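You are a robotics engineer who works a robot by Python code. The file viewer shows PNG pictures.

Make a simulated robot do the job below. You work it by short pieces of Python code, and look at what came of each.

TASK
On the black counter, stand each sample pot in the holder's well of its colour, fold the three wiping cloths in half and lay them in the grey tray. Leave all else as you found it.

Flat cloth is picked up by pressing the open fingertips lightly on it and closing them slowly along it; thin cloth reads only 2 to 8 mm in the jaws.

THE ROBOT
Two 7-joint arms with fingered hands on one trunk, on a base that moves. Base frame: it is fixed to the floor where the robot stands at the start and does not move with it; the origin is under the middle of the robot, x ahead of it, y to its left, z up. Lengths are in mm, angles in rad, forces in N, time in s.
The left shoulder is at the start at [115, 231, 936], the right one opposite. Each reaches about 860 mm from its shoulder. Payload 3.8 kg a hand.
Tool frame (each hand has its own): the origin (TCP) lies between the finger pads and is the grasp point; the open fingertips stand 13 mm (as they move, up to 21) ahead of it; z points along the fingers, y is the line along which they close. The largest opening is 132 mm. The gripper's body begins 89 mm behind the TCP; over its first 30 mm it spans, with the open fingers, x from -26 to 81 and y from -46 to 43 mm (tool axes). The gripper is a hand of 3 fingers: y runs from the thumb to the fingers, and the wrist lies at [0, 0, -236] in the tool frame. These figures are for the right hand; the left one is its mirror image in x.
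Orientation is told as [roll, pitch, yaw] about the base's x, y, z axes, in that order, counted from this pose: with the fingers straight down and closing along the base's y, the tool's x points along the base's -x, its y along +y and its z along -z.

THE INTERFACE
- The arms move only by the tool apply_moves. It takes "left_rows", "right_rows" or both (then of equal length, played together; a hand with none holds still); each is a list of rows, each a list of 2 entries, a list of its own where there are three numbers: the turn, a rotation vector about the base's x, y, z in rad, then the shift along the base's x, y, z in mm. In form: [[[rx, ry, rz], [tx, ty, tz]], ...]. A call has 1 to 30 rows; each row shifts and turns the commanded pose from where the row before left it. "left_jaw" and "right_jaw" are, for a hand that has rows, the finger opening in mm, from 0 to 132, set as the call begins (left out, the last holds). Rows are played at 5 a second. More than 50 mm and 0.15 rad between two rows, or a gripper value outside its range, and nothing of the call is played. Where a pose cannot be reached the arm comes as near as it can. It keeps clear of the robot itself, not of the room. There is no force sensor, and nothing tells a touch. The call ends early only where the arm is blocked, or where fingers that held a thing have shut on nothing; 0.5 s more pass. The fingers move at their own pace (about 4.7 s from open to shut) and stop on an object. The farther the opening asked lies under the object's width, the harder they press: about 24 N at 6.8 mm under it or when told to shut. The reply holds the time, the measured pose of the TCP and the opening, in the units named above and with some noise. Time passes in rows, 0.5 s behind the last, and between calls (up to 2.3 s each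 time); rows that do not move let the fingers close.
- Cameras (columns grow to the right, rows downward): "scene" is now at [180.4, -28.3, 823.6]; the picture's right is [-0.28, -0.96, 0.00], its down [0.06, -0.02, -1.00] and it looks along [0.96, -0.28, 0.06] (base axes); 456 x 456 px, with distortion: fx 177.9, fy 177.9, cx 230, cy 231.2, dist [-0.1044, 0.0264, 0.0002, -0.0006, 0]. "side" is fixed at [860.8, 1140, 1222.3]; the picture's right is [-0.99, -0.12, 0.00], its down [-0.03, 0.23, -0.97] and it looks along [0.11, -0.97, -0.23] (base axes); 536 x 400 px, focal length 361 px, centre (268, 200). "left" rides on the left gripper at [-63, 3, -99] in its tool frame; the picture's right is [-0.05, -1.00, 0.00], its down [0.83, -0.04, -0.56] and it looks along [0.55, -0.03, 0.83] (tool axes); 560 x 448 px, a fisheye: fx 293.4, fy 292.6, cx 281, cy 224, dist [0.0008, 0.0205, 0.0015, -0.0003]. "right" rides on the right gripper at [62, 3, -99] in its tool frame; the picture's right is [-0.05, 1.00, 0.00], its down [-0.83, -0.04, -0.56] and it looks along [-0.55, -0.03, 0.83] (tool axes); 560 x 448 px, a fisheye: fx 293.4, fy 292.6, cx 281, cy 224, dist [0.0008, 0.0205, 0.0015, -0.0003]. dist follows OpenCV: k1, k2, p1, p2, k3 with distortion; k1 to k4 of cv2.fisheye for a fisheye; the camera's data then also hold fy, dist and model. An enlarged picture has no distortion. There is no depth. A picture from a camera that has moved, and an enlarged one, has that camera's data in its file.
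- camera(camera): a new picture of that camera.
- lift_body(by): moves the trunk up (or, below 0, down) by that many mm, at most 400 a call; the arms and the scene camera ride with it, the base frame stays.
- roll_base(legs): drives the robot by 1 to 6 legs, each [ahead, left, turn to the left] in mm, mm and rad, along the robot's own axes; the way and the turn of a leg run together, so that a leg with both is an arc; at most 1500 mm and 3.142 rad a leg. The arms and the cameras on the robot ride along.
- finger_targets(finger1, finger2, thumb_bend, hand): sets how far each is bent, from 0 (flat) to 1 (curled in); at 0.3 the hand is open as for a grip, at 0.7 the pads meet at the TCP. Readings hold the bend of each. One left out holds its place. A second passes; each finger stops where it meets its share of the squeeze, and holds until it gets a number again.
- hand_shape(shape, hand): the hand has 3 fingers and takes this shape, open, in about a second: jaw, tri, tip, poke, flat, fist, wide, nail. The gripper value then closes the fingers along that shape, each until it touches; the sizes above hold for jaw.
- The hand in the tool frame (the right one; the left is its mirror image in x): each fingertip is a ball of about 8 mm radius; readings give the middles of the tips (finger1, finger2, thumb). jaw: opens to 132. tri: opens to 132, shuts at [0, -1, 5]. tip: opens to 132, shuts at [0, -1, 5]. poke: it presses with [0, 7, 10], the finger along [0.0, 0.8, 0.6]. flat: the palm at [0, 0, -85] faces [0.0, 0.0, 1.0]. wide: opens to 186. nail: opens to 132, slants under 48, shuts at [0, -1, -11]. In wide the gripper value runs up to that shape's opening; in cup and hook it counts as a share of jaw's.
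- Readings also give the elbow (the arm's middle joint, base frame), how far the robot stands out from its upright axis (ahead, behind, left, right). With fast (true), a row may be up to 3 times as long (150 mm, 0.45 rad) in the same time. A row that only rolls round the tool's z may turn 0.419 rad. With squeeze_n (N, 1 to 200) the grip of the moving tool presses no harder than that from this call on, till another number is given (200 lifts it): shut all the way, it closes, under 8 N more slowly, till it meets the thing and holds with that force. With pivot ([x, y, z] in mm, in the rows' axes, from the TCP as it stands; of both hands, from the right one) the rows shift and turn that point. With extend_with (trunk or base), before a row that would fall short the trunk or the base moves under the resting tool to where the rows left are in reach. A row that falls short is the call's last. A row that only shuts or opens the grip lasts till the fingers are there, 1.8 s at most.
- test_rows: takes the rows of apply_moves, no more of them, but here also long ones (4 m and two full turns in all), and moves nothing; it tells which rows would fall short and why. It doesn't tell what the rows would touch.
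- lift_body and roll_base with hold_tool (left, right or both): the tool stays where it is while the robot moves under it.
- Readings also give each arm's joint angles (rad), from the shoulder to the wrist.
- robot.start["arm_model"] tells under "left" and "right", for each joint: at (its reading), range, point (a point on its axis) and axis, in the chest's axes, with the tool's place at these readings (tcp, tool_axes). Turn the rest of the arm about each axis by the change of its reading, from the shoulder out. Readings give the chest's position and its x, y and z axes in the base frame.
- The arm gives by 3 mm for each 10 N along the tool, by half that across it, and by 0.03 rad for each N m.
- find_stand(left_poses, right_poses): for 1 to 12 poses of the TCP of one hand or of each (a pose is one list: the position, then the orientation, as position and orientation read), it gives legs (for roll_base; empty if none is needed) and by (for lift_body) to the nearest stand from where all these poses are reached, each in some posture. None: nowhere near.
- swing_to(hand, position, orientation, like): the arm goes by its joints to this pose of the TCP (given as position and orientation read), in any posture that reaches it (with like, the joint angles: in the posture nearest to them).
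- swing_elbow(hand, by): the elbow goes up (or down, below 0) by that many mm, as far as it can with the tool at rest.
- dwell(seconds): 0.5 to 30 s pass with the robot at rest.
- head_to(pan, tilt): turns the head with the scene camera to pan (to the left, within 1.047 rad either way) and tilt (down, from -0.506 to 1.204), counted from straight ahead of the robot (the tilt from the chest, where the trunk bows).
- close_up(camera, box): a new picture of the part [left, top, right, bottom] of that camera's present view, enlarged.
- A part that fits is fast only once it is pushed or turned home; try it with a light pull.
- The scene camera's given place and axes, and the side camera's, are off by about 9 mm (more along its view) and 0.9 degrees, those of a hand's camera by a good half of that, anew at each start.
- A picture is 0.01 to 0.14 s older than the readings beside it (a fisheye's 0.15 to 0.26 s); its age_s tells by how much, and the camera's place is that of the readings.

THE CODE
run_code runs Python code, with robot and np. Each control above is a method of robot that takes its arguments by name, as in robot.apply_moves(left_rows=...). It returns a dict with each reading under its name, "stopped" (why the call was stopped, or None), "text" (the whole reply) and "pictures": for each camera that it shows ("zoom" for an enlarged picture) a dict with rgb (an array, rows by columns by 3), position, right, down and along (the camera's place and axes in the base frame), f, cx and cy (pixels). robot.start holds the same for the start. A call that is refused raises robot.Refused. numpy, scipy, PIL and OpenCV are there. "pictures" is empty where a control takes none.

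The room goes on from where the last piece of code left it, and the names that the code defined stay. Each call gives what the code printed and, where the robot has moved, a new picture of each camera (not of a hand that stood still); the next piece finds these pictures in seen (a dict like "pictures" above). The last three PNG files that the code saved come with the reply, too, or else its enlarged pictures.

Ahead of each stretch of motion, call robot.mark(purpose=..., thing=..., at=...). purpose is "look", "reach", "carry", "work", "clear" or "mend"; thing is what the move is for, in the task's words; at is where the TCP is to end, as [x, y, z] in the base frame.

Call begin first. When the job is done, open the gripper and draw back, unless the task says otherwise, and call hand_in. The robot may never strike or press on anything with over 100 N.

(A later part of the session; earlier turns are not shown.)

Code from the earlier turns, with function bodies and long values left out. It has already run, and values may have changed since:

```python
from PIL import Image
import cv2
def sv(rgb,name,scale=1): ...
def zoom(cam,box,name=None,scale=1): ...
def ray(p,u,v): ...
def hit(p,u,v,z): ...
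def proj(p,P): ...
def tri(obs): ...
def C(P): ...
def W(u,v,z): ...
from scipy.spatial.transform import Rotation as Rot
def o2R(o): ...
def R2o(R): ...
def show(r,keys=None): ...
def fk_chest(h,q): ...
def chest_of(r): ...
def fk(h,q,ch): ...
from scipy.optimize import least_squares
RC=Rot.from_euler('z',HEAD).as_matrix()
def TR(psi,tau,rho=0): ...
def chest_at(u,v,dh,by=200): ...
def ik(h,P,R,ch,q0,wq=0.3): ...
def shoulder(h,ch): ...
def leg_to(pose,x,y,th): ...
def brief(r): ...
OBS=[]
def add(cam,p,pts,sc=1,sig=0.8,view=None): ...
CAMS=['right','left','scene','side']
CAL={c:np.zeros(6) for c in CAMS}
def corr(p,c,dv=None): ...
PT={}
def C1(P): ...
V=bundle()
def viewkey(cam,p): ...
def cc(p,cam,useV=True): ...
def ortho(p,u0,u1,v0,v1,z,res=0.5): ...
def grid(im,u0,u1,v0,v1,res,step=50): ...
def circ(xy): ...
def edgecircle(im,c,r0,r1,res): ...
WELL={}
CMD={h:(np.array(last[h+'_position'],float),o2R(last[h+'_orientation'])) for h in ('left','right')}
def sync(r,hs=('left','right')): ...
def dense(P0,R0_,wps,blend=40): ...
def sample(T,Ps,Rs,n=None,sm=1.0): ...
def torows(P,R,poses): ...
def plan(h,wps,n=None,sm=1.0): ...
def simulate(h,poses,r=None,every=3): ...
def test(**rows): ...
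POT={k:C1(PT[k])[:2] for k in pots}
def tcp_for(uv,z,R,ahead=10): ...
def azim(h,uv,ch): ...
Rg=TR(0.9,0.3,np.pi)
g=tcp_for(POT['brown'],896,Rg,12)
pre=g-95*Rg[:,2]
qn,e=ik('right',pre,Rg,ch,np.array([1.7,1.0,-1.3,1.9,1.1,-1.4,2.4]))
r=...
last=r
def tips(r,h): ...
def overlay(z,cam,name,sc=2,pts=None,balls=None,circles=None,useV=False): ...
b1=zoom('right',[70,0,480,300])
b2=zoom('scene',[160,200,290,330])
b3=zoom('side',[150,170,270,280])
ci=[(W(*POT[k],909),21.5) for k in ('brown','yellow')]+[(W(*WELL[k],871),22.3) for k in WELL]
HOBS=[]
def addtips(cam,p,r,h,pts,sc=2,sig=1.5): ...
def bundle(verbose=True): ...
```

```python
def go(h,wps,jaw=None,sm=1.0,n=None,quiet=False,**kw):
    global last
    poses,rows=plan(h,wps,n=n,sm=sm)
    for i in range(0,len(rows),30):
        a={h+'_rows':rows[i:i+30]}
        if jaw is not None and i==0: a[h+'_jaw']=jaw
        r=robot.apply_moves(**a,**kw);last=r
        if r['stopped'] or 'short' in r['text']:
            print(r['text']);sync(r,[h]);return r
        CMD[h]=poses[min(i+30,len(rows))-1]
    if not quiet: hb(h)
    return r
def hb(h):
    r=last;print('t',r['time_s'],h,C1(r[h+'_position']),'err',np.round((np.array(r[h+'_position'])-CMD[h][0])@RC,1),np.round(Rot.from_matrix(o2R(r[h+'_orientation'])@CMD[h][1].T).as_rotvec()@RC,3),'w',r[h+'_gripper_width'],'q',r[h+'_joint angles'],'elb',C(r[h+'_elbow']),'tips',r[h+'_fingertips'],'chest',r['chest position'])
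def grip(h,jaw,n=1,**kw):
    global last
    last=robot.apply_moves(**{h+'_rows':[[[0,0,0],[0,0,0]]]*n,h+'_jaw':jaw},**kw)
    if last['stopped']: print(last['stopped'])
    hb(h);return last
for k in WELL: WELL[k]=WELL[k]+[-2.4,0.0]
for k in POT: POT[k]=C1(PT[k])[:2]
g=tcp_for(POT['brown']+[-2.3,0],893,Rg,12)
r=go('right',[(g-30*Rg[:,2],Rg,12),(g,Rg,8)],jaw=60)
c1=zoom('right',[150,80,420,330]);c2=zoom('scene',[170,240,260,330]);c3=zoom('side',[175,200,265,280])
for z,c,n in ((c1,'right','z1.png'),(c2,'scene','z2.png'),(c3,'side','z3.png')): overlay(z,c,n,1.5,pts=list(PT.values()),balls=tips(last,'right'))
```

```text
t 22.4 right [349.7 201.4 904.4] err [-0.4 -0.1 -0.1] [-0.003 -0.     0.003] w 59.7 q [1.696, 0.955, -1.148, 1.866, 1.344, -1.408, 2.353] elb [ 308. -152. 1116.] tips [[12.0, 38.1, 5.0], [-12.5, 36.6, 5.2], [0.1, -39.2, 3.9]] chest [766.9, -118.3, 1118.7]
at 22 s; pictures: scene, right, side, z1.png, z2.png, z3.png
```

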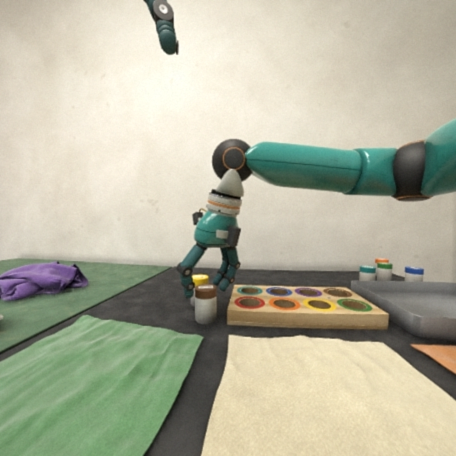

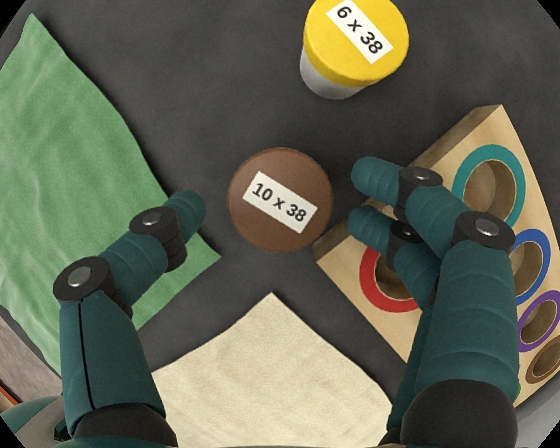

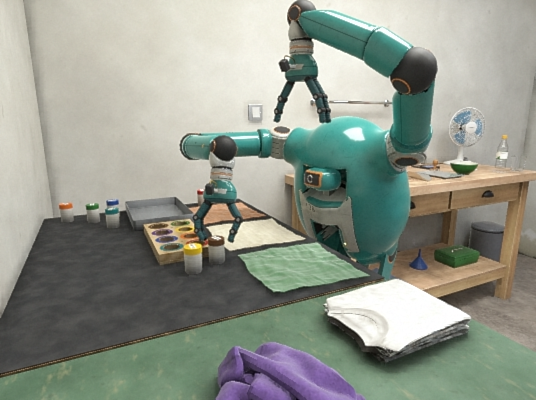

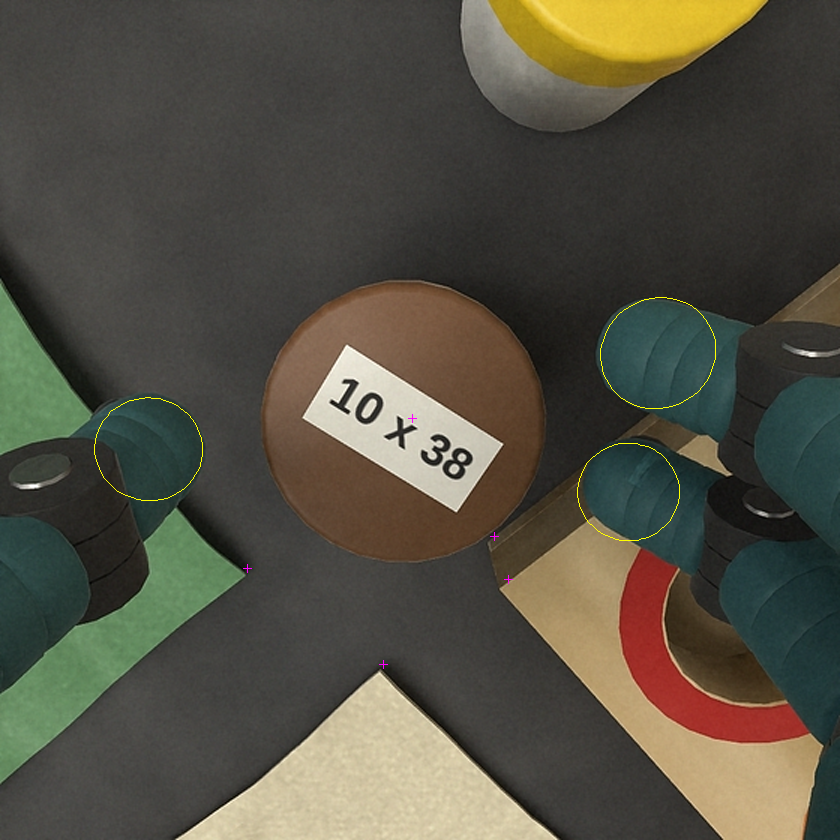

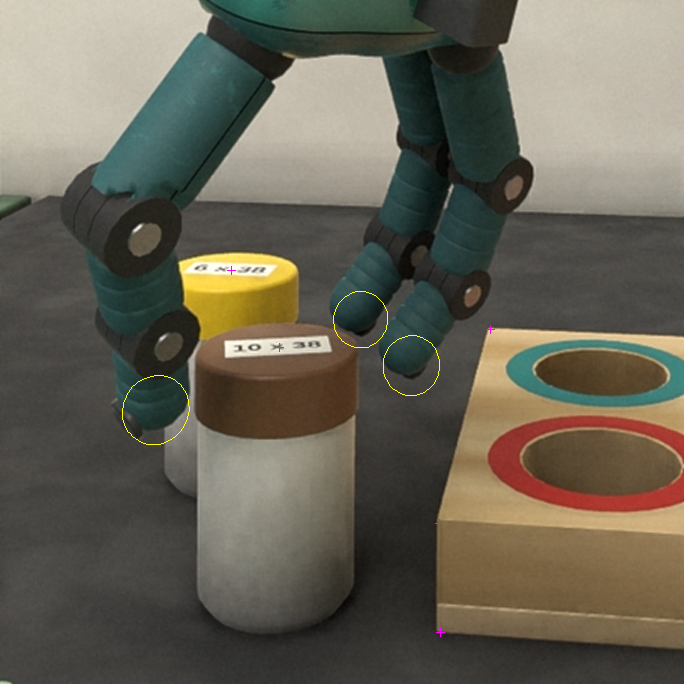

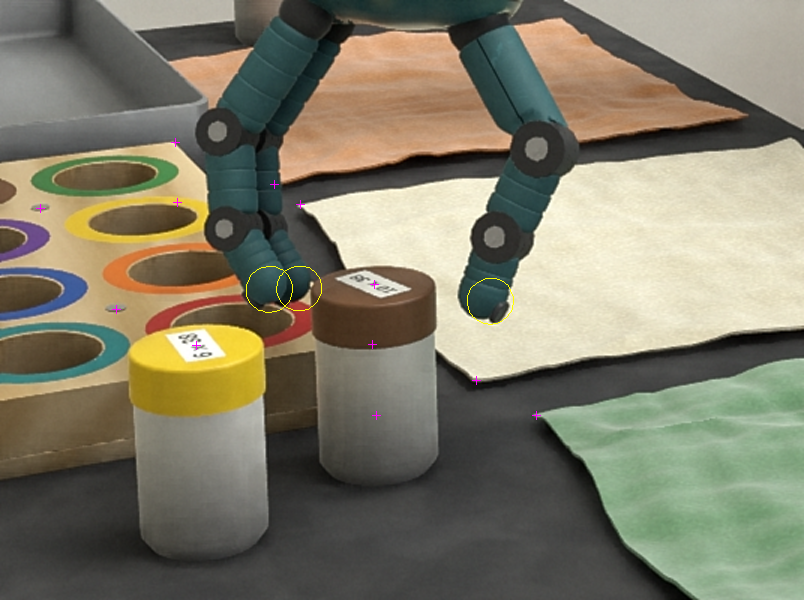

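```python
def lidfit(z,cam,uv,ztop,r0=17,r1=25,res=0.2,name=None):
    q=cc(z,cam,False);u,v=uv
    im=ortho(q,u-35,u+35,v-35,v+35,ztop,res);c,rr,ok=edgecircle(im,(35/res,35/res),r0,r1,res)
    if name:
        im=im.copy();cv2.circle(im,(int(c[0]),int(c[1])),int(rr/res),(255,0,255),1);sv(im,name)
    return np.array([u+35-c[1]*res,v+35-c[0]*res]),rr,ok
for zt in (901,903,905): print(zt,lidfit(c1,'right',POT['brown'],zt))
for zt in (901,903,905): print(zt,lidfit(b1,'right',POT['brown'],zt))
print(C1(tips(last,'right')[:2].mean(0)/2+tips(last,'right')[2]/2))
```

```text
901 (array([352.014, 203.232]), np.float64(21.905157841527952), np.float64(0.9222222222222223))
903 (array([352.348, 203.533]), np.float64(21.5207087457105), np.float64(0.9222222222222223))
905 (array([352.611, 203.844]), np.float64(21.16424607475136), np.float64(0.9111111111111111))
901 (array([351.244, 203.893]), np.float64(21.847198148247195), np.float64(1.0))
903 (array([351.29 , 203.837]), np.float64(21.638371215270908), np.float64(1.0))
905 (array([351.374, 203.804]), np.float64(21.401399756185853), np.float64(1.0))
[349.8 202.9 900.1]
at 22 s; pictures: none, as the robot has not moved
```

```python
MID=np.array([0,-0.7,4.5])
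def tcp_at(uv,z,R): return W(uv[0],uv[1],z)-R@MID
g=tcp_at([352.6,203.6],884,Rg)
r=go('right',[(g,Rg,8)],sm=0.5)
r=grip('right',0,squeeze_n=12)
c1=zoom('right',[150,80,420,330]);c2=zoom('scene',[170,240,260,330]);c3=zoom('side',[175,200,265,280])
for z,c,n in ((c1,'right','z1.png'),(c2,'scene','z2.png'),(c3,'side','z3.png')): overlay(z,c,n,1.5,pts=list(PT.values()),balls=tips(last,'right'))
print(lidfit(c1,'right',POT['brown'],903.5))
```

```text
t 23.6 right [352.1 201.9 887.6] err [-0.2 -0.3 -0.7] [-0.003 -0.     0.003] w 59.7 q [1.67, 0.944, -1.161, 1.854, 1.312, -1.388, 2.349] elb [ 308. -151. 1106.] tips [[12.0, 38.1, 5.0], [-12.5, 36.6, 5.2], [0.1, -39.2, 3.9]] chest [767.0, -118.3, 1118.7]
t 25.4 right [352.1 201.9 887.7] err [-0.2 -0.3 -0.6] [-0.003 -0.     0.003] w 36.5 q [1.67, 0.944, -1.161, 1.855, 1.312, -1.386, 2.349] elb [ 308. -151. 1106.] tips [[12.0, 25.8, 5.3], [-12.0, 26.2, 5.3], [0.5, -26.1, 4.5]] chest [766.9, -118.3, 1118.7]
(array([354.448, 202.199]), np.float64(21.62673343354864), np.float64(0.8777777777777778))
at 25 s; pictures: scene, right, side, z1.png, z2.png, z3.png
```

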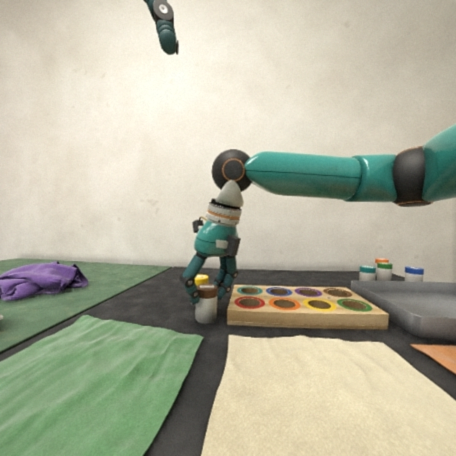

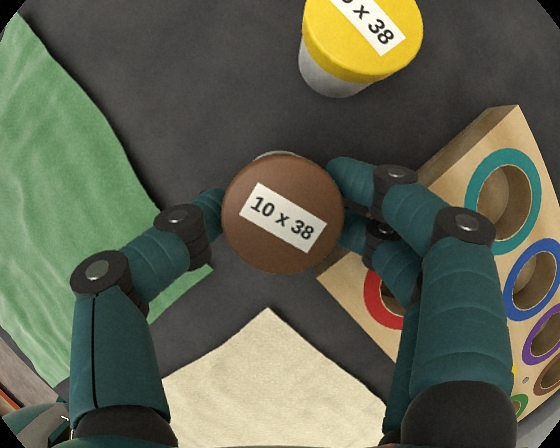

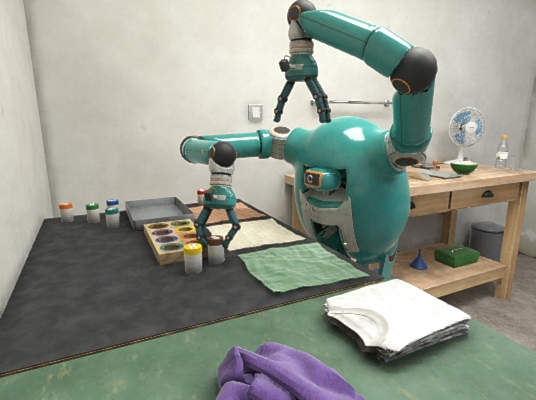

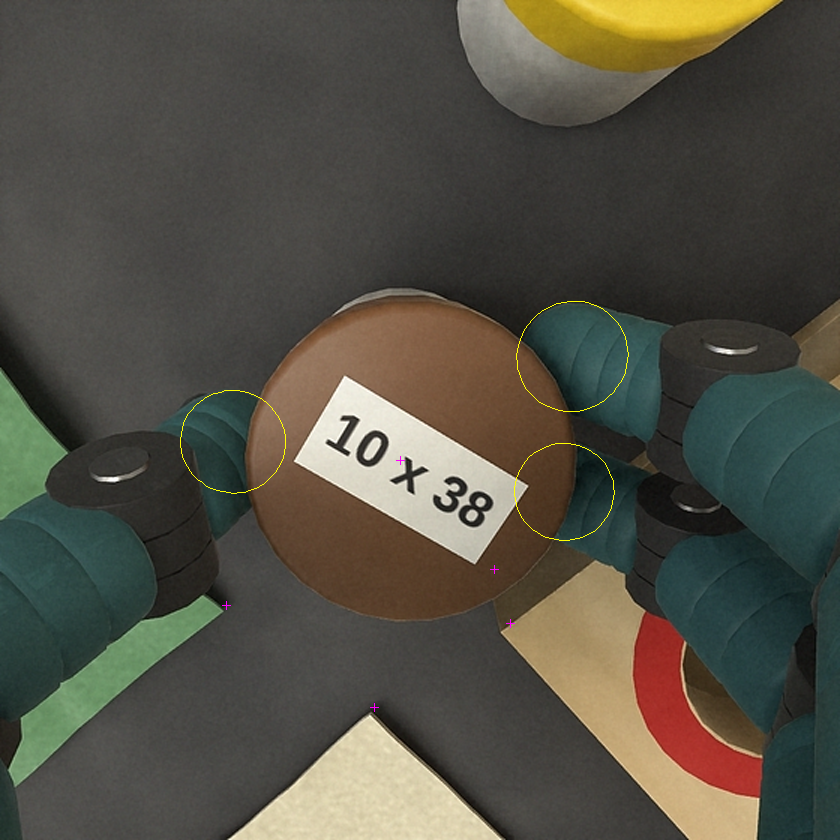

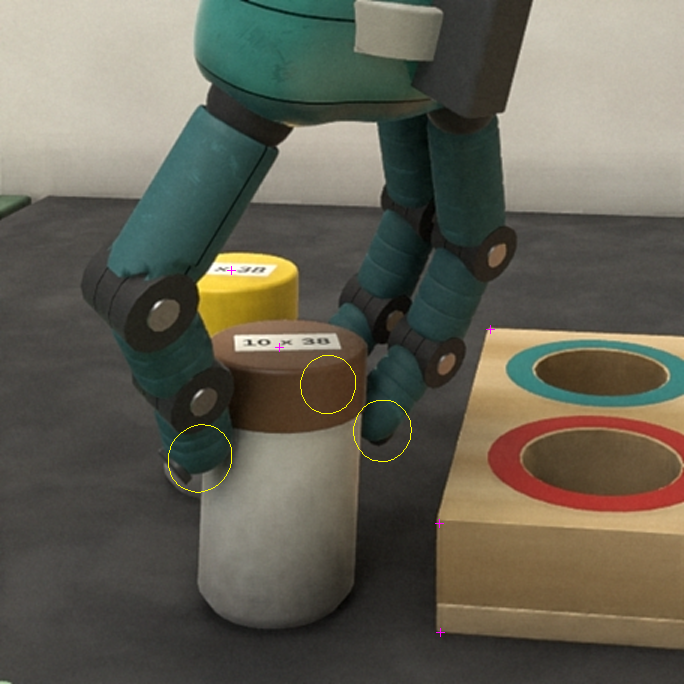

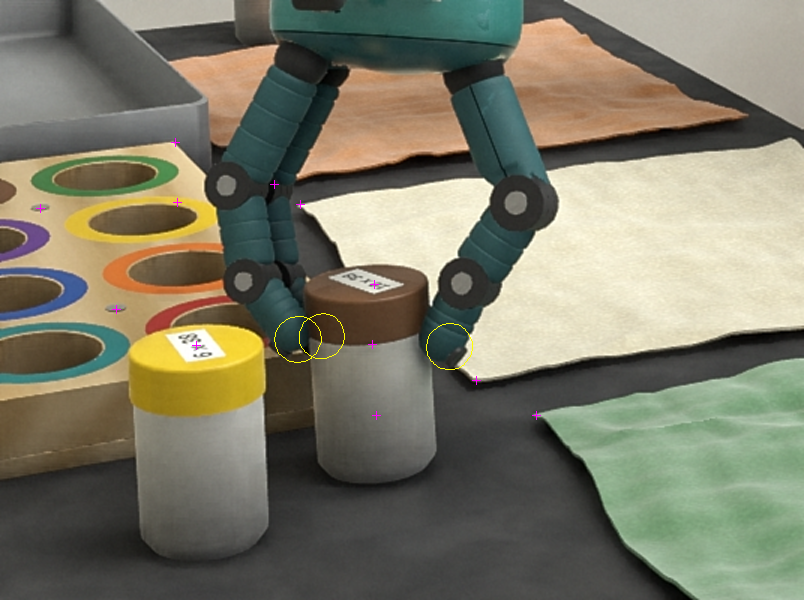

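```python
ZT=837.0; ZH=866.5; PH=68.0
def outline(q,B,ax):
    "silhouette sample points of a pot with bottom centre B and axis ax, as seen by camera q -> 3D points"
    d=B+ax*30-q['position'];dn=d-ax*(d@ax);D=np.linalg.norm(dn);e1=dn/D;e2=np.cross(ax,e1)
    pts=[];nrm=[]
    for sg in (1,-1):
        for h,rad in [(h,20.5) for h in np.linspace(6,50,12)]+[(h,21.4) for h in np.linspace(55,65,4)]:
            c=rad/D;n=sg*e2*np.sqrt(1-c*c)-e1*c;pts.append(B+ax*h+rad*n);nrm.append(n)
    for a in np.linspace(-1.0,1.0,13):
        n=-e1*np.cos(a)+e2*np.sin(a)
        pts.append(B+ax*0.3+17.8*n);nrm.append(n-ax)      # bottom arc
        pts.append(B+ax*52.5+21.4*n);nrm.append(n-ax)     # lid's lower edge
        pts.append(B+ax*PH-20.6*n);nrm.append(-n+ax)      # far top edge
    return np.array(pts),np.array(nrm)
def axis_of(t): a=RC@np.array([t[0],t[1],1.]);return a/np.linalg.norm(a)
def potfit(views,x0,prior=(4,4,3,0.05,0.05),names=None):
    x=np.array(x0,float);x0=x.copy()
    G=[cv2.GaussianBlur(cv2.cvtColor(z['rgb'],cv2.COLOR_RGB2LAB).astype(np.float32),(0,0),1.0) for z,q in views]
    for rng in (4,2.5,1.5,1.0):
        tg=[]
        for (z,q),g_ in zip(views,G):
            P,N=outline(q,W(*x[:3]),axis_of(x[3:]));p=proj(q,P);n=proj(q,P+N*0.5)-p;n/=np.linalg.norm(n,axis=1)[:,None]
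            mm=q['f']/((W(*x[:3])-q['position'])@q['along'])
            ss=np.arange(-rng*mm,rng*mm,0.25)
            X=(p[:,0,None]+n[:,0,None]*ss).astype(np.float32);Y=(p[:,1,None]+n[:,1,None]*ss).astype(np.float32)
            gr=np.linalg.norm(np.gradient(cv2.remap(g_,X,Y,cv2.INTER_LINEAR),axis=1),axis=2)*np.exp(-0.5*(ss/(rng*mm))**2)
            k=gr.argmax(1);w=np.clip(gr.max(1)/1.5,0,1)
            tg.append((p+n*ss[k][:,None],n,w,mm))
        def f(x):
            return np.concatenate([((proj(q,outline(q,W(*x[:3]),axis_of(x[3:]))[0])-t)*n).sum(1)/mm*w/0.4 for (z,q),(t,n,w,mm) in zip(views,tg)]+[(x-x0)/np.array(prior)])
        o=least_squares(f,x,loss='cauchy',x_scale=[1,1,1,.02,.02]);x=o.x
    return x,np.mean(np.abs(o.fun)<1.2)
def zoom_at(cam,P,half):
    p=robot.camera(camera=cam)['pictures'][cam];c=proj(cc(p,cam,False),P)[0];H,Wd=p['rgb'].shape[:2]
    hw=half*Wd/H if cam=='side' else half
    x0=int(np.clip(c[0]-hw,0,Wd-2*hw));y0=int(np.clip(c[1]-half,0,H-2*half))
    return zoom(cam,[x0,y0,x0+2*hw,y0+2*half])
SCV=[v for v in V if v[0]=='scene' and C(4*np.array(v[1:]))[0]>0][0]
def camq(z,cam): return corr(z,cam,V[SCV] if cam=='scene' else None)
def drawpot(z,q,x,sc=1.5,circles=()):
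    im=cv2.resize(z['rgb'],None,fx=sc,fy=sc,interpolation=cv2.INTER_CUBIC)
    if x is not None:
        for p in (proj(q,outline(q,W(*x[:3]),axis_of(x[3:]))[0])+.5)*sc-.5: cv2.circle(im,(int(round(p[0])),int(round(p[1]))),1,(255,0,255),-1)
    an=np.linspace(0,2*np.pi,40)
    for P,rad in circles:
        for p in (proj(q,P+rad*np.c_[np.cos(an),np.sin(an),0*an])+.5)*sc-.5: cv2.circle(im,(int(round(p[0])),int(round(p[1]))),1,(0,255,255),-1)
    return im
def hcat(ims):
    H=max(i.shape[0] for i in ims);return np.hstack([np.pad(i,((0,H-i.shape[0]),(0,0),(0,0))) for i in ims])
def lookpot(x0,k=None,name='z1.png',cams=('scene','side')):
    P=W(x0[0],x0[1],x0[2]+28);vs=[]
    for c in cams:
        z=zoom_at(c,P,38 if c=='scene' else 33);vs.append((z,camq(z,c)))
    x,ok=potfit(vs,x0)
    sv(hcat([drawpot(z,q,x,1.5,[(W(*WELL[k],ZH),22.3)] if k else ()) for z,q in vs]),name)
    print('pot bottom',np.round(x[:3],1),'tilt',np.round(x[3:],3),'fit',round(ok,2), ('off well',np.round(x[:2]-WELL[k],1)) if k else '')
    return x
x=lookpot([355,204,837,0,0],name='z2.png')
def inhand(x,r=None):
    r=r or last;P,R=CMD['right'];return R.T@(W(*x[:3])-P),R.T@axis_of(x[3:])
def pose_for(ih,uvz,Rnom):
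    "tool pose that stands the held pot upright with its bottom at uvz"
    b,a=ih;aw=Rnom@a;c=np.cross(aw,[0,0,1]);R=Rot.from_rotvec(c).as_matrix()@Rnom
    return W(*uvz)-R@b,R
ih=inhand(x);print(ih)
Pw,Rw=pose_for(ih,(*WELL['brown'],ZH+8),TR(0.7,0.3,np.pi))
P0,R0c=CMD['right']
wps=[(P0+[0,0,65],R0c,22),(Pw+[0,0,25],Rw,45),(Pw,Rw,12)]
poses,rows=plan('right',wps);test(right=rows)
```

```text
pot bottom [355.5 204.1 837.1] tilt [ 0.011 -0.038] fit 0.82 
(array([-11.715,   1.237,  49.927]), array([ 0.274,  0.033, -0.961]))
every row is in reach
right fingertips at the last pose, as now bent (base frame): [[1394.0, 66.0, 925.0], [1388.0, 44.0, 918.0], [1341.0, 69.0, 921.0]]
at 25 s; pictures: scene, side, z2.png
```

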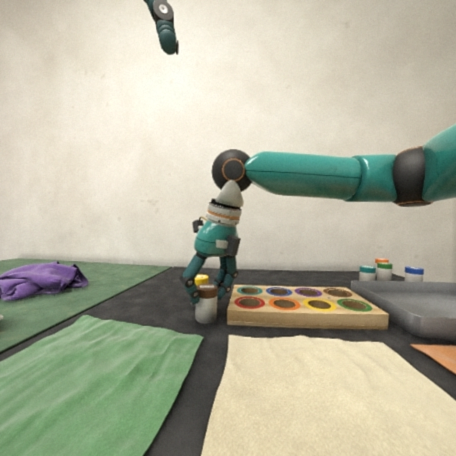

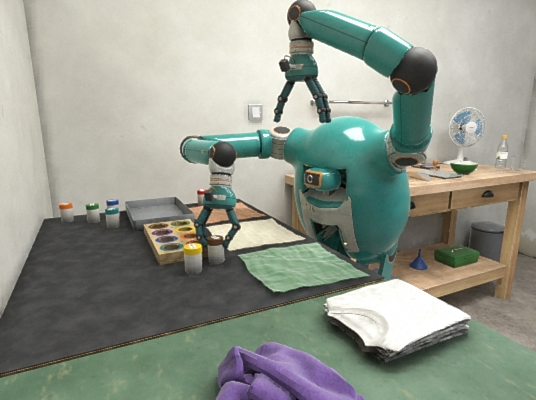

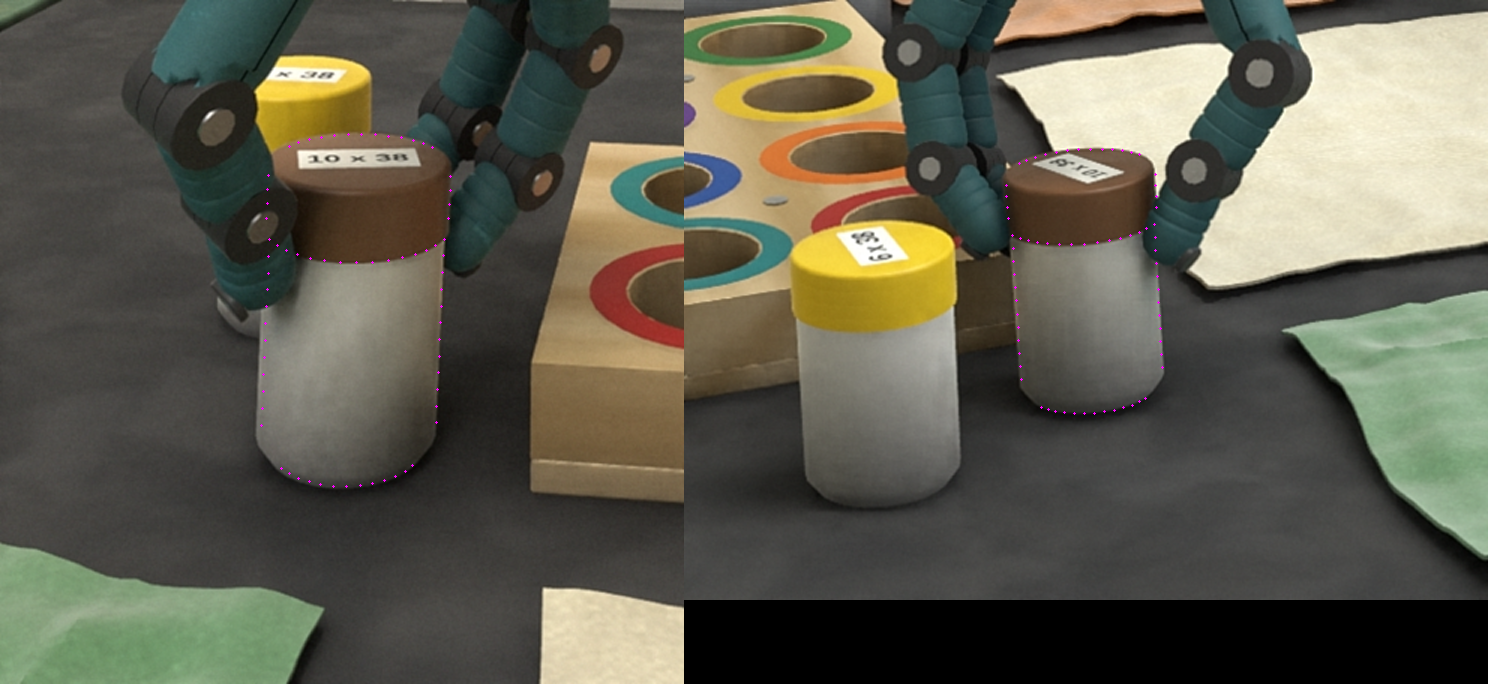

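```python
robot.mark(purpose='carry',thing='brown sample pot',at=[float(v) for v in Pw-[0,0,30]])
r=go('right',wps)
x=lookpot([*WELL['brown'],ZH+8,0,0],'brown')
```

```text
t 28.7 right [451.  -99.5 925.1] err [-0.   0.4 -0.6] [-0.003 -0.001  0.   ] w 36.5 q [1.405, 1.714, -1.031, 1.881, 1.635, -1.206, 1.834] elb [ 199. -358. 1179.] tips [[12.0, 25.8, 5.3], [-12.0, 26.2, 5.3], [0.5, -26.1, 4.5]] chest [767.1, -118.0, 1118.2]
pot bottom [455.7 -98.5 872.8] tilt [-0.    -0.009] fit 0.78 ('off well', array([1., 2.]))
at 29 s; pictures: scene, right, side, z1.png
```

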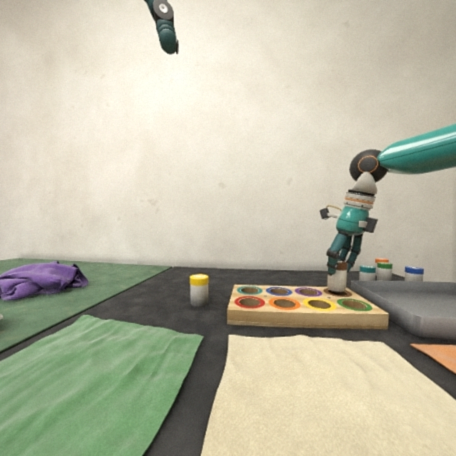

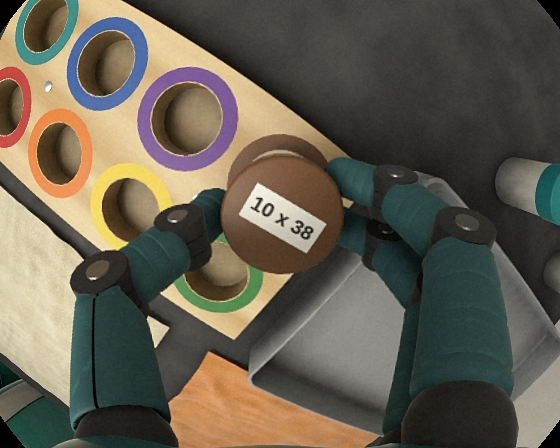

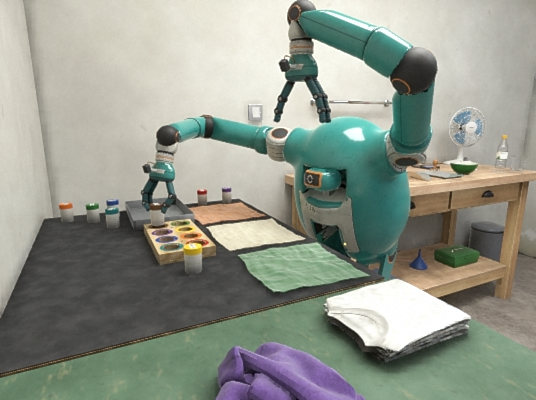

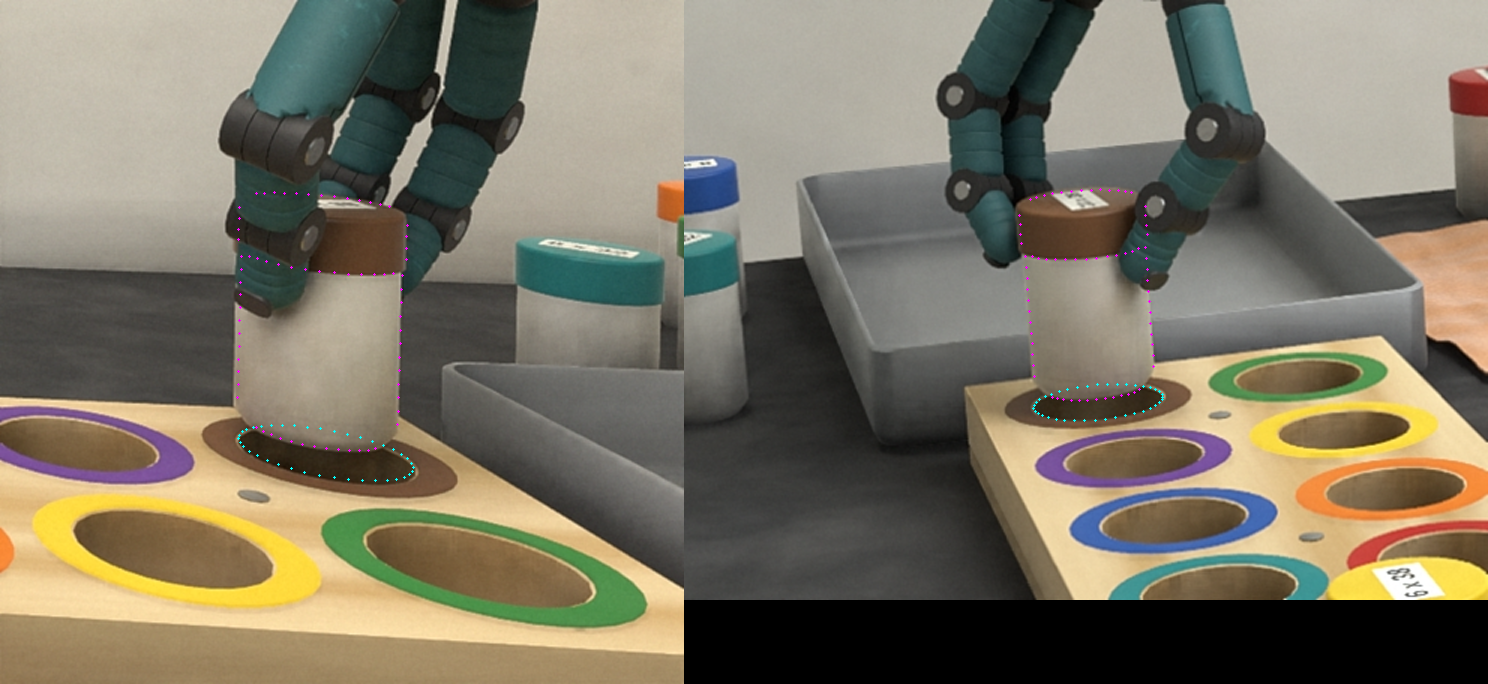

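```python
ZF=843.0
def insert(k,x,h='right'):
    P,R=CMD[h];d=W(*WELL[k],0)-W(x[0],x[1],0)
    return go(h,[(P+d-[0,0,3],R,4),(P+d-[0,0,x[2]-ZF-0.3],R,7)],sm=0.5)
r=insert('brown',x)
x=lookpot([*WELL['brown'],ZF,0,0],'brown')
```

```text
t 30.2 right [ 450.1 -101.8  896.1] err [ 0.1  0.1 -0.1] [-0.003 -0.001 -0.002] w 36.5 q [1.349, 1.702, -1.054, 1.89, 1.593, -1.138, 1.847] elb [ 200. -358. 1171.] tips [[12.0, 25.8, 5.3], [-12.0, 26.2, 5.3], [0.5, -26.1, 4.5]] chest [767.1, -118.1, 1118.2]
pot bottom [455.  -99.8 843.2] tilt [ 0.011 -0.03 ] fit 0.73 ('off well', array([0.3, 0.7]))
at 30 s; pictures: scene, right, side, z1.png
```

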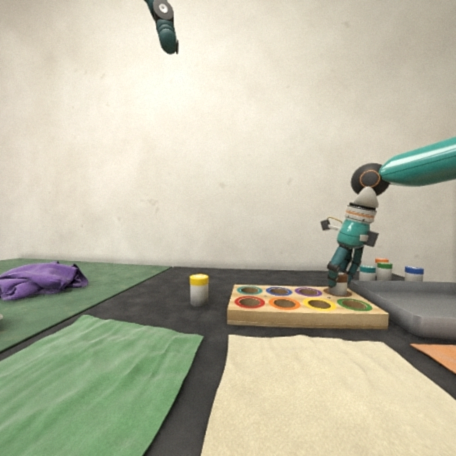

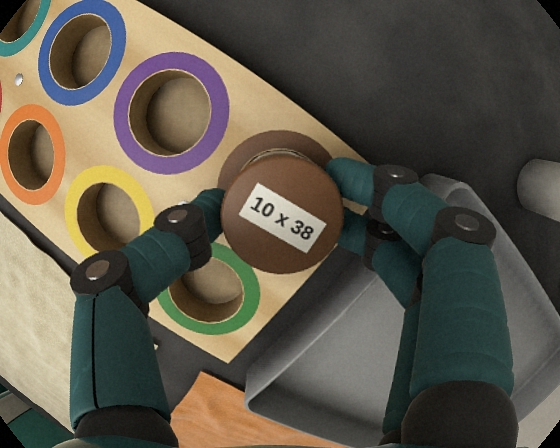

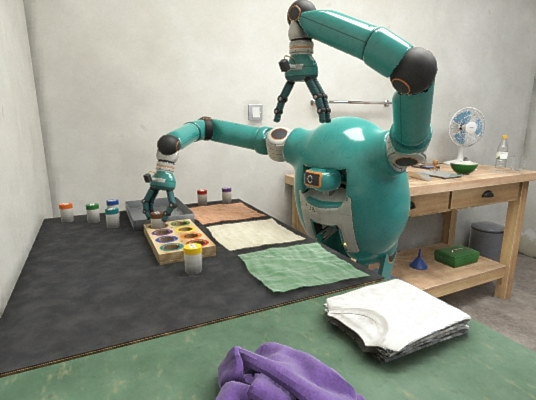

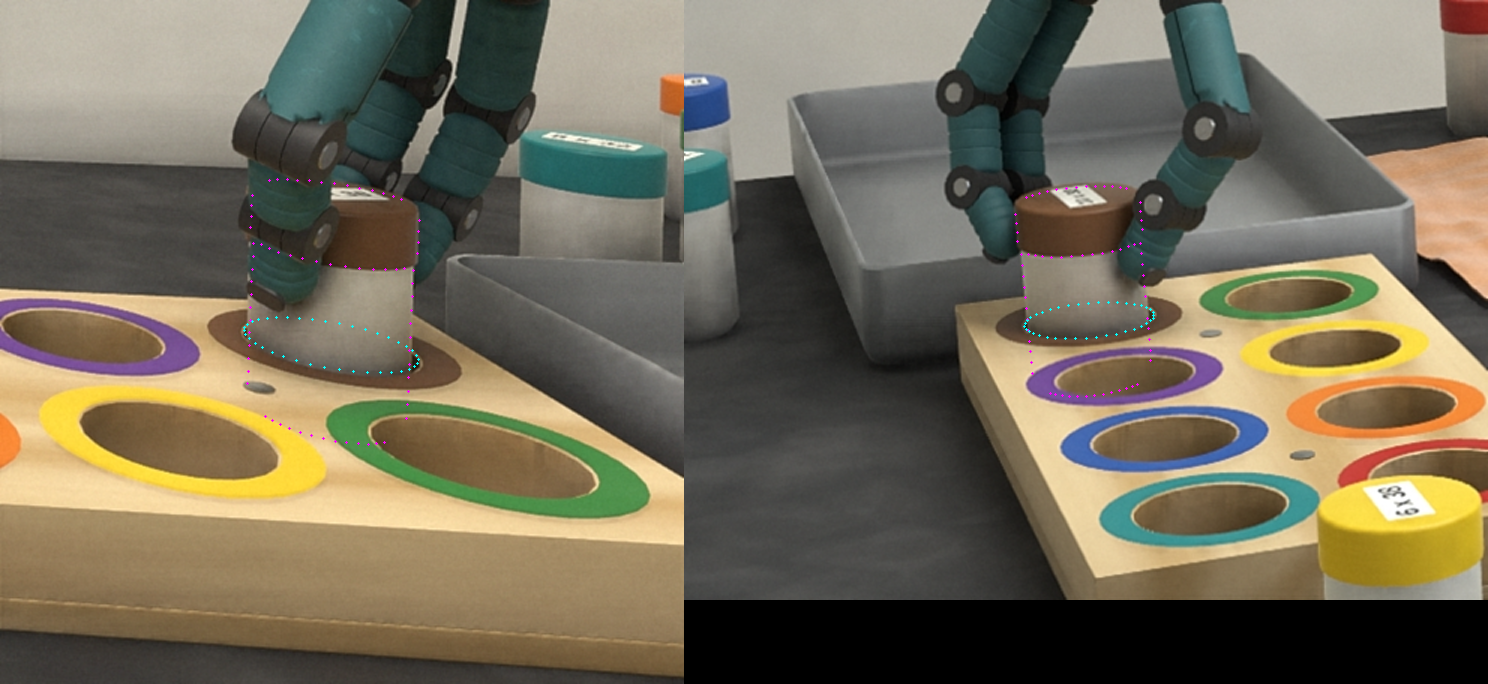

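```python
MID=np.array([0,2.0,5.0]); ZG=885.0
def release(k,h='right',jaw=54):
    P,R=CMD[h];robot.mark(purpose='clear',thing=k+' sample pot',at=[float(v) for v in P+[0,0,45]])
    grip(h,jaw)
def approach(k,psi,tau,via=(),jaw=None,up=48,dry=False,back=36):
    global Rg
    Rg=TR(psi,tau,np.pi);g=tcp_at(POT[k],ZG,Rg);P0,R0c=CMD['right']
    wps=[(P0+[0,0,up],R0c,20)]+list(via)+[(g+[0,0,back+20],Rg,45),(g+[0,0,back],Rg,14)]
    poses,rows=plan('right',wps);t=robot.test_rows(right_rows=rows[:30])
    if dry or 'every row' not in t['text']: print(len(rows),t['text']);simulate('right',poses);return
    robot.mark(purpose='reach',thing=k+' sample pot',at=[float(v) for v in g])
    go('right',wps,jaw=jaw)
    return measure(k)
def measure(k):
    z=zoom_at('right',W(*POT[k],904),110)
    out=[(zt,)+lidfit(z,'right',POT[k],zt,r0=15,r1=28) for zt in (900,904,908)]
    uv=out[1][1]
    out=[(zt,)+lidfit(z,'right',uv,zt,r0=19,r1=24) for zt in (900,904,908)]
    rs=[o[2] for o in out];zt=np.polyval(np.polyfit(rs,[900,904,908],1),21.5)
    uv,rr,ok=lidfit(z,'right',uv,zt,r0=19.5,r1=23.5,name='z1.png')
    print(k,'lid',np.round(uv,1),'top',round(zt,1),round(rr,2),round(ok,2),'prior',POT[k]);return uv,zt
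release('brown',jaw=58)
m=approach('teal',0.05,0.35)
```

```text
t 31.4 right [ 450.  -101.7  896.1] err [-0.   0.2 -0.1] [-0.003 -0.001  0.   ] w 57.4 q [1.349, 1.702, -1.054, 1.89, 1.593, -1.136, 1.847] elb [ 200. -358. 1171.] tips [[12.3, 37.0, 5.0], [-11.6, 35.5, 4.8], [0.7, -38.3, 4.5]] chest [767.1, -118.1, 1118.2]
t 34.0 right [ 582.4 -257.5  925. ] err [ 0.  -0.2 -0.7] [-0.     0.001  0.004] w 57.8 q [1.389, 1.634, -1.075, 1.258, 1.627, -1.175, 1.927] elb [ 215. -346. 1162.] tips [[12.3, 37.0, 5.0], [-11.9, 36.9, 5.7], [0.7, -38.3, 4.5]] chest [767.0, -118.3, 1118.6]
teal lid [ 578.8 -261.2] top 904.4 21.51 0.98 prior [ 584.2 -259.2]
at 34 s; pictures: scene, right, side, z1.png
```

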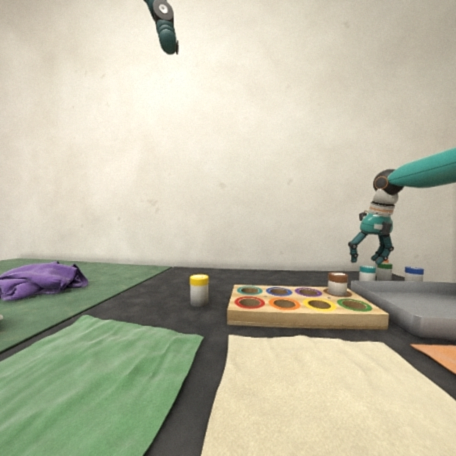

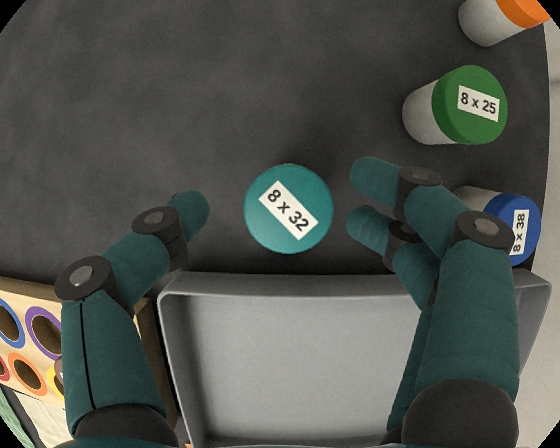

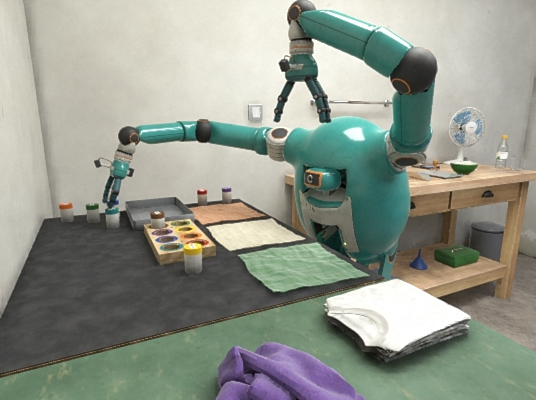

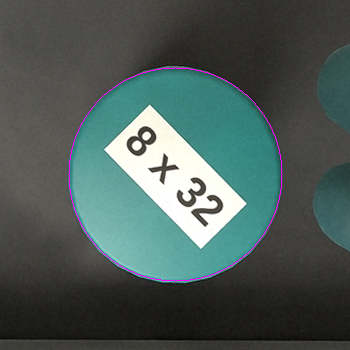

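```python
def grab(k,m,depth=19):
    uv,zt=m;g=tcp_at(uv,zt-depth,Rg);P0,_=CMD['right']
    go('right',[(np.r_[g[:2],P0[2]-8],Rg,8),(g,Rg,10)],sm=0.5,quiet=True)
    grip('right',0,squeeze_n=12)
    z=zoom_at('right',W(*uv,904),130);uv2,rr,ok=lidfit(z,'right',uv,zt,r0=18.5,r1=24.5,name='z3.png')
    print('lid moved',np.round(uv2-uv,1),round(rr,2),round(ok,2))
    # pot in the hand: foot assumed to stay, lid as now seen
    t=(uv2-uv)/PH;P,R=np.array(last['right_position']),o2R(last['right_orientation'])
    return R.T@(W(*uv,zt-PH)-P),R.T@axis_of(t)
ih=grab('teal',m);print(ih)
x=lookpot([*POT['teal'],837,0,0],cams=('side','scene'))
```

```text
t 37.1 right [ 577.  -259.7  890.1] err [ 0.1 -0.4  0. ] [-0.002 -0.001 -0.004] w 36.5 q [1.314, 1.632, -1.089, 1.292, 1.621, -1.086, 1.962] elb [ 213. -350. 1154.] tips [[11.3, 27.1, 5.0], [-11.0, 26.8, 4.7], [0.1, -26.2, 4.1]] chest [767.0, -118.2, 1118.6]
lid moved [-0.   0.2] 21.32 0.96
(array([-16.915,   1.522,  51.038]), array([ 0.344, -0.002, -0.939]))
pot bottom [ 584.9 -255.9  834.2] tilt [-0.011 -0.061] fit 0.79
at 37 s; pictures: scene, right, side, z3.png, z1.png
```

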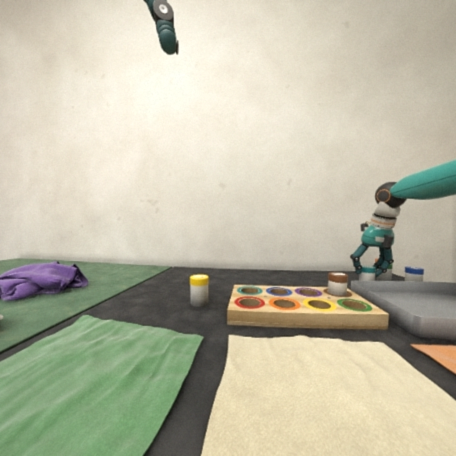

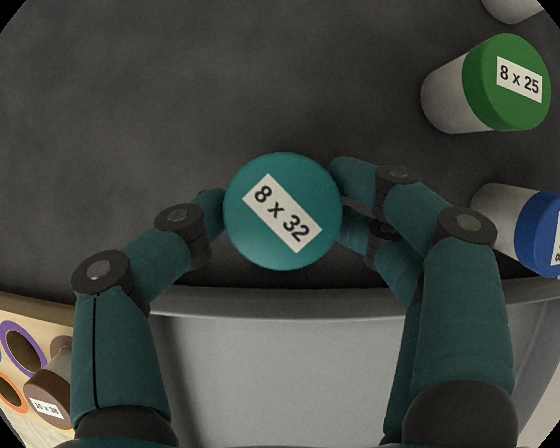

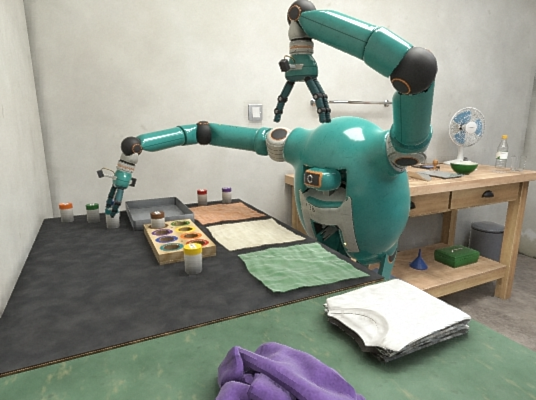

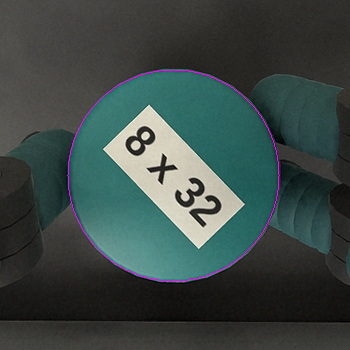

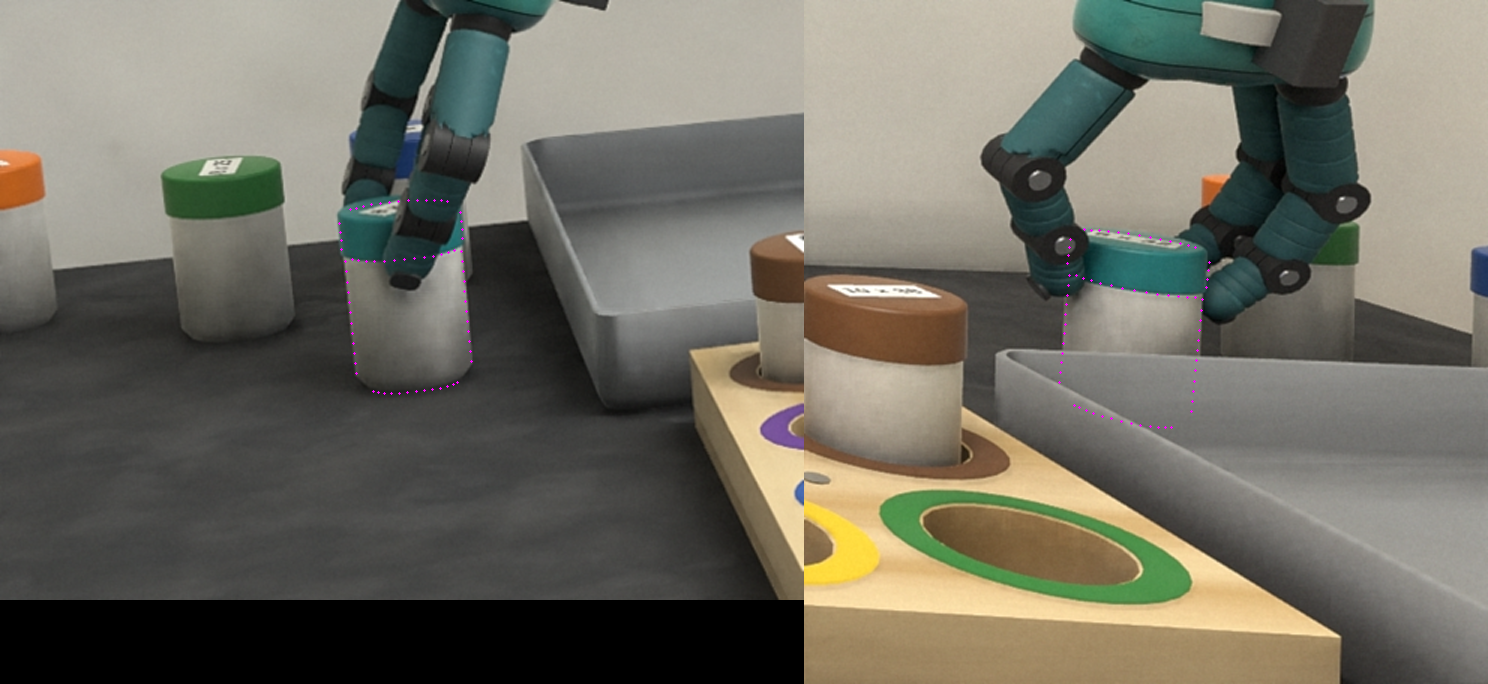

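```python
def carry(k,ih,psi,tau,off=(-3,-1),via=(),lift=90,dry=False,look=True):
    Pw,Rw=pose_for(ih,(*(WELL[k]+off),ZH+7),TR(psi,tau,np.pi));P0,R0c=CMD['right']
    wps=[(P0+[0,0,lift],R0c,25)]+list(via)+[(Pw+[0,0,lift-37],Rw,45),(Pw,Rw,15)]
    poses,rows=plan('right',wps);t=robot.test_rows(right_rows=rows[:30])
    if dry or 'every row' not in t['text']: print(len(rows),t['text']);simulate('right',poses);return
    robot.mark(purpose='carry',thing=k+' sample pot',at=[float(v) for v in Pw-[0,0,30]])
    go('right',wps)
    return lookpot([*WELL[k],ZH+7,0,0],k)
x=carry('teal',ih,0.7,0.35)
```

```text
t 41.0 right [449.5 115.5 926.4] err [-0.2  0.7 -0.8] [-0.003  0.    -0.002] w 35.7 q [1.639, 1.171, -1.079, 1.754, 1.382, -1.36, 2.239] elb [ 294. -220. 1129.] tips [[12.5, 26.4, 5.0], [-11.5, 26.0, 5.5], [0.1, -26.2, 4.1]] chest [767.4, -118.0, 1117.8]
pot bottom [455.  116.7 872.8] tilt [-0.017 -0.017] fit 0.85 ('off well', array([0.1, 0.9]))
at 41 s; pictures: scene, right, side, z1.png
```

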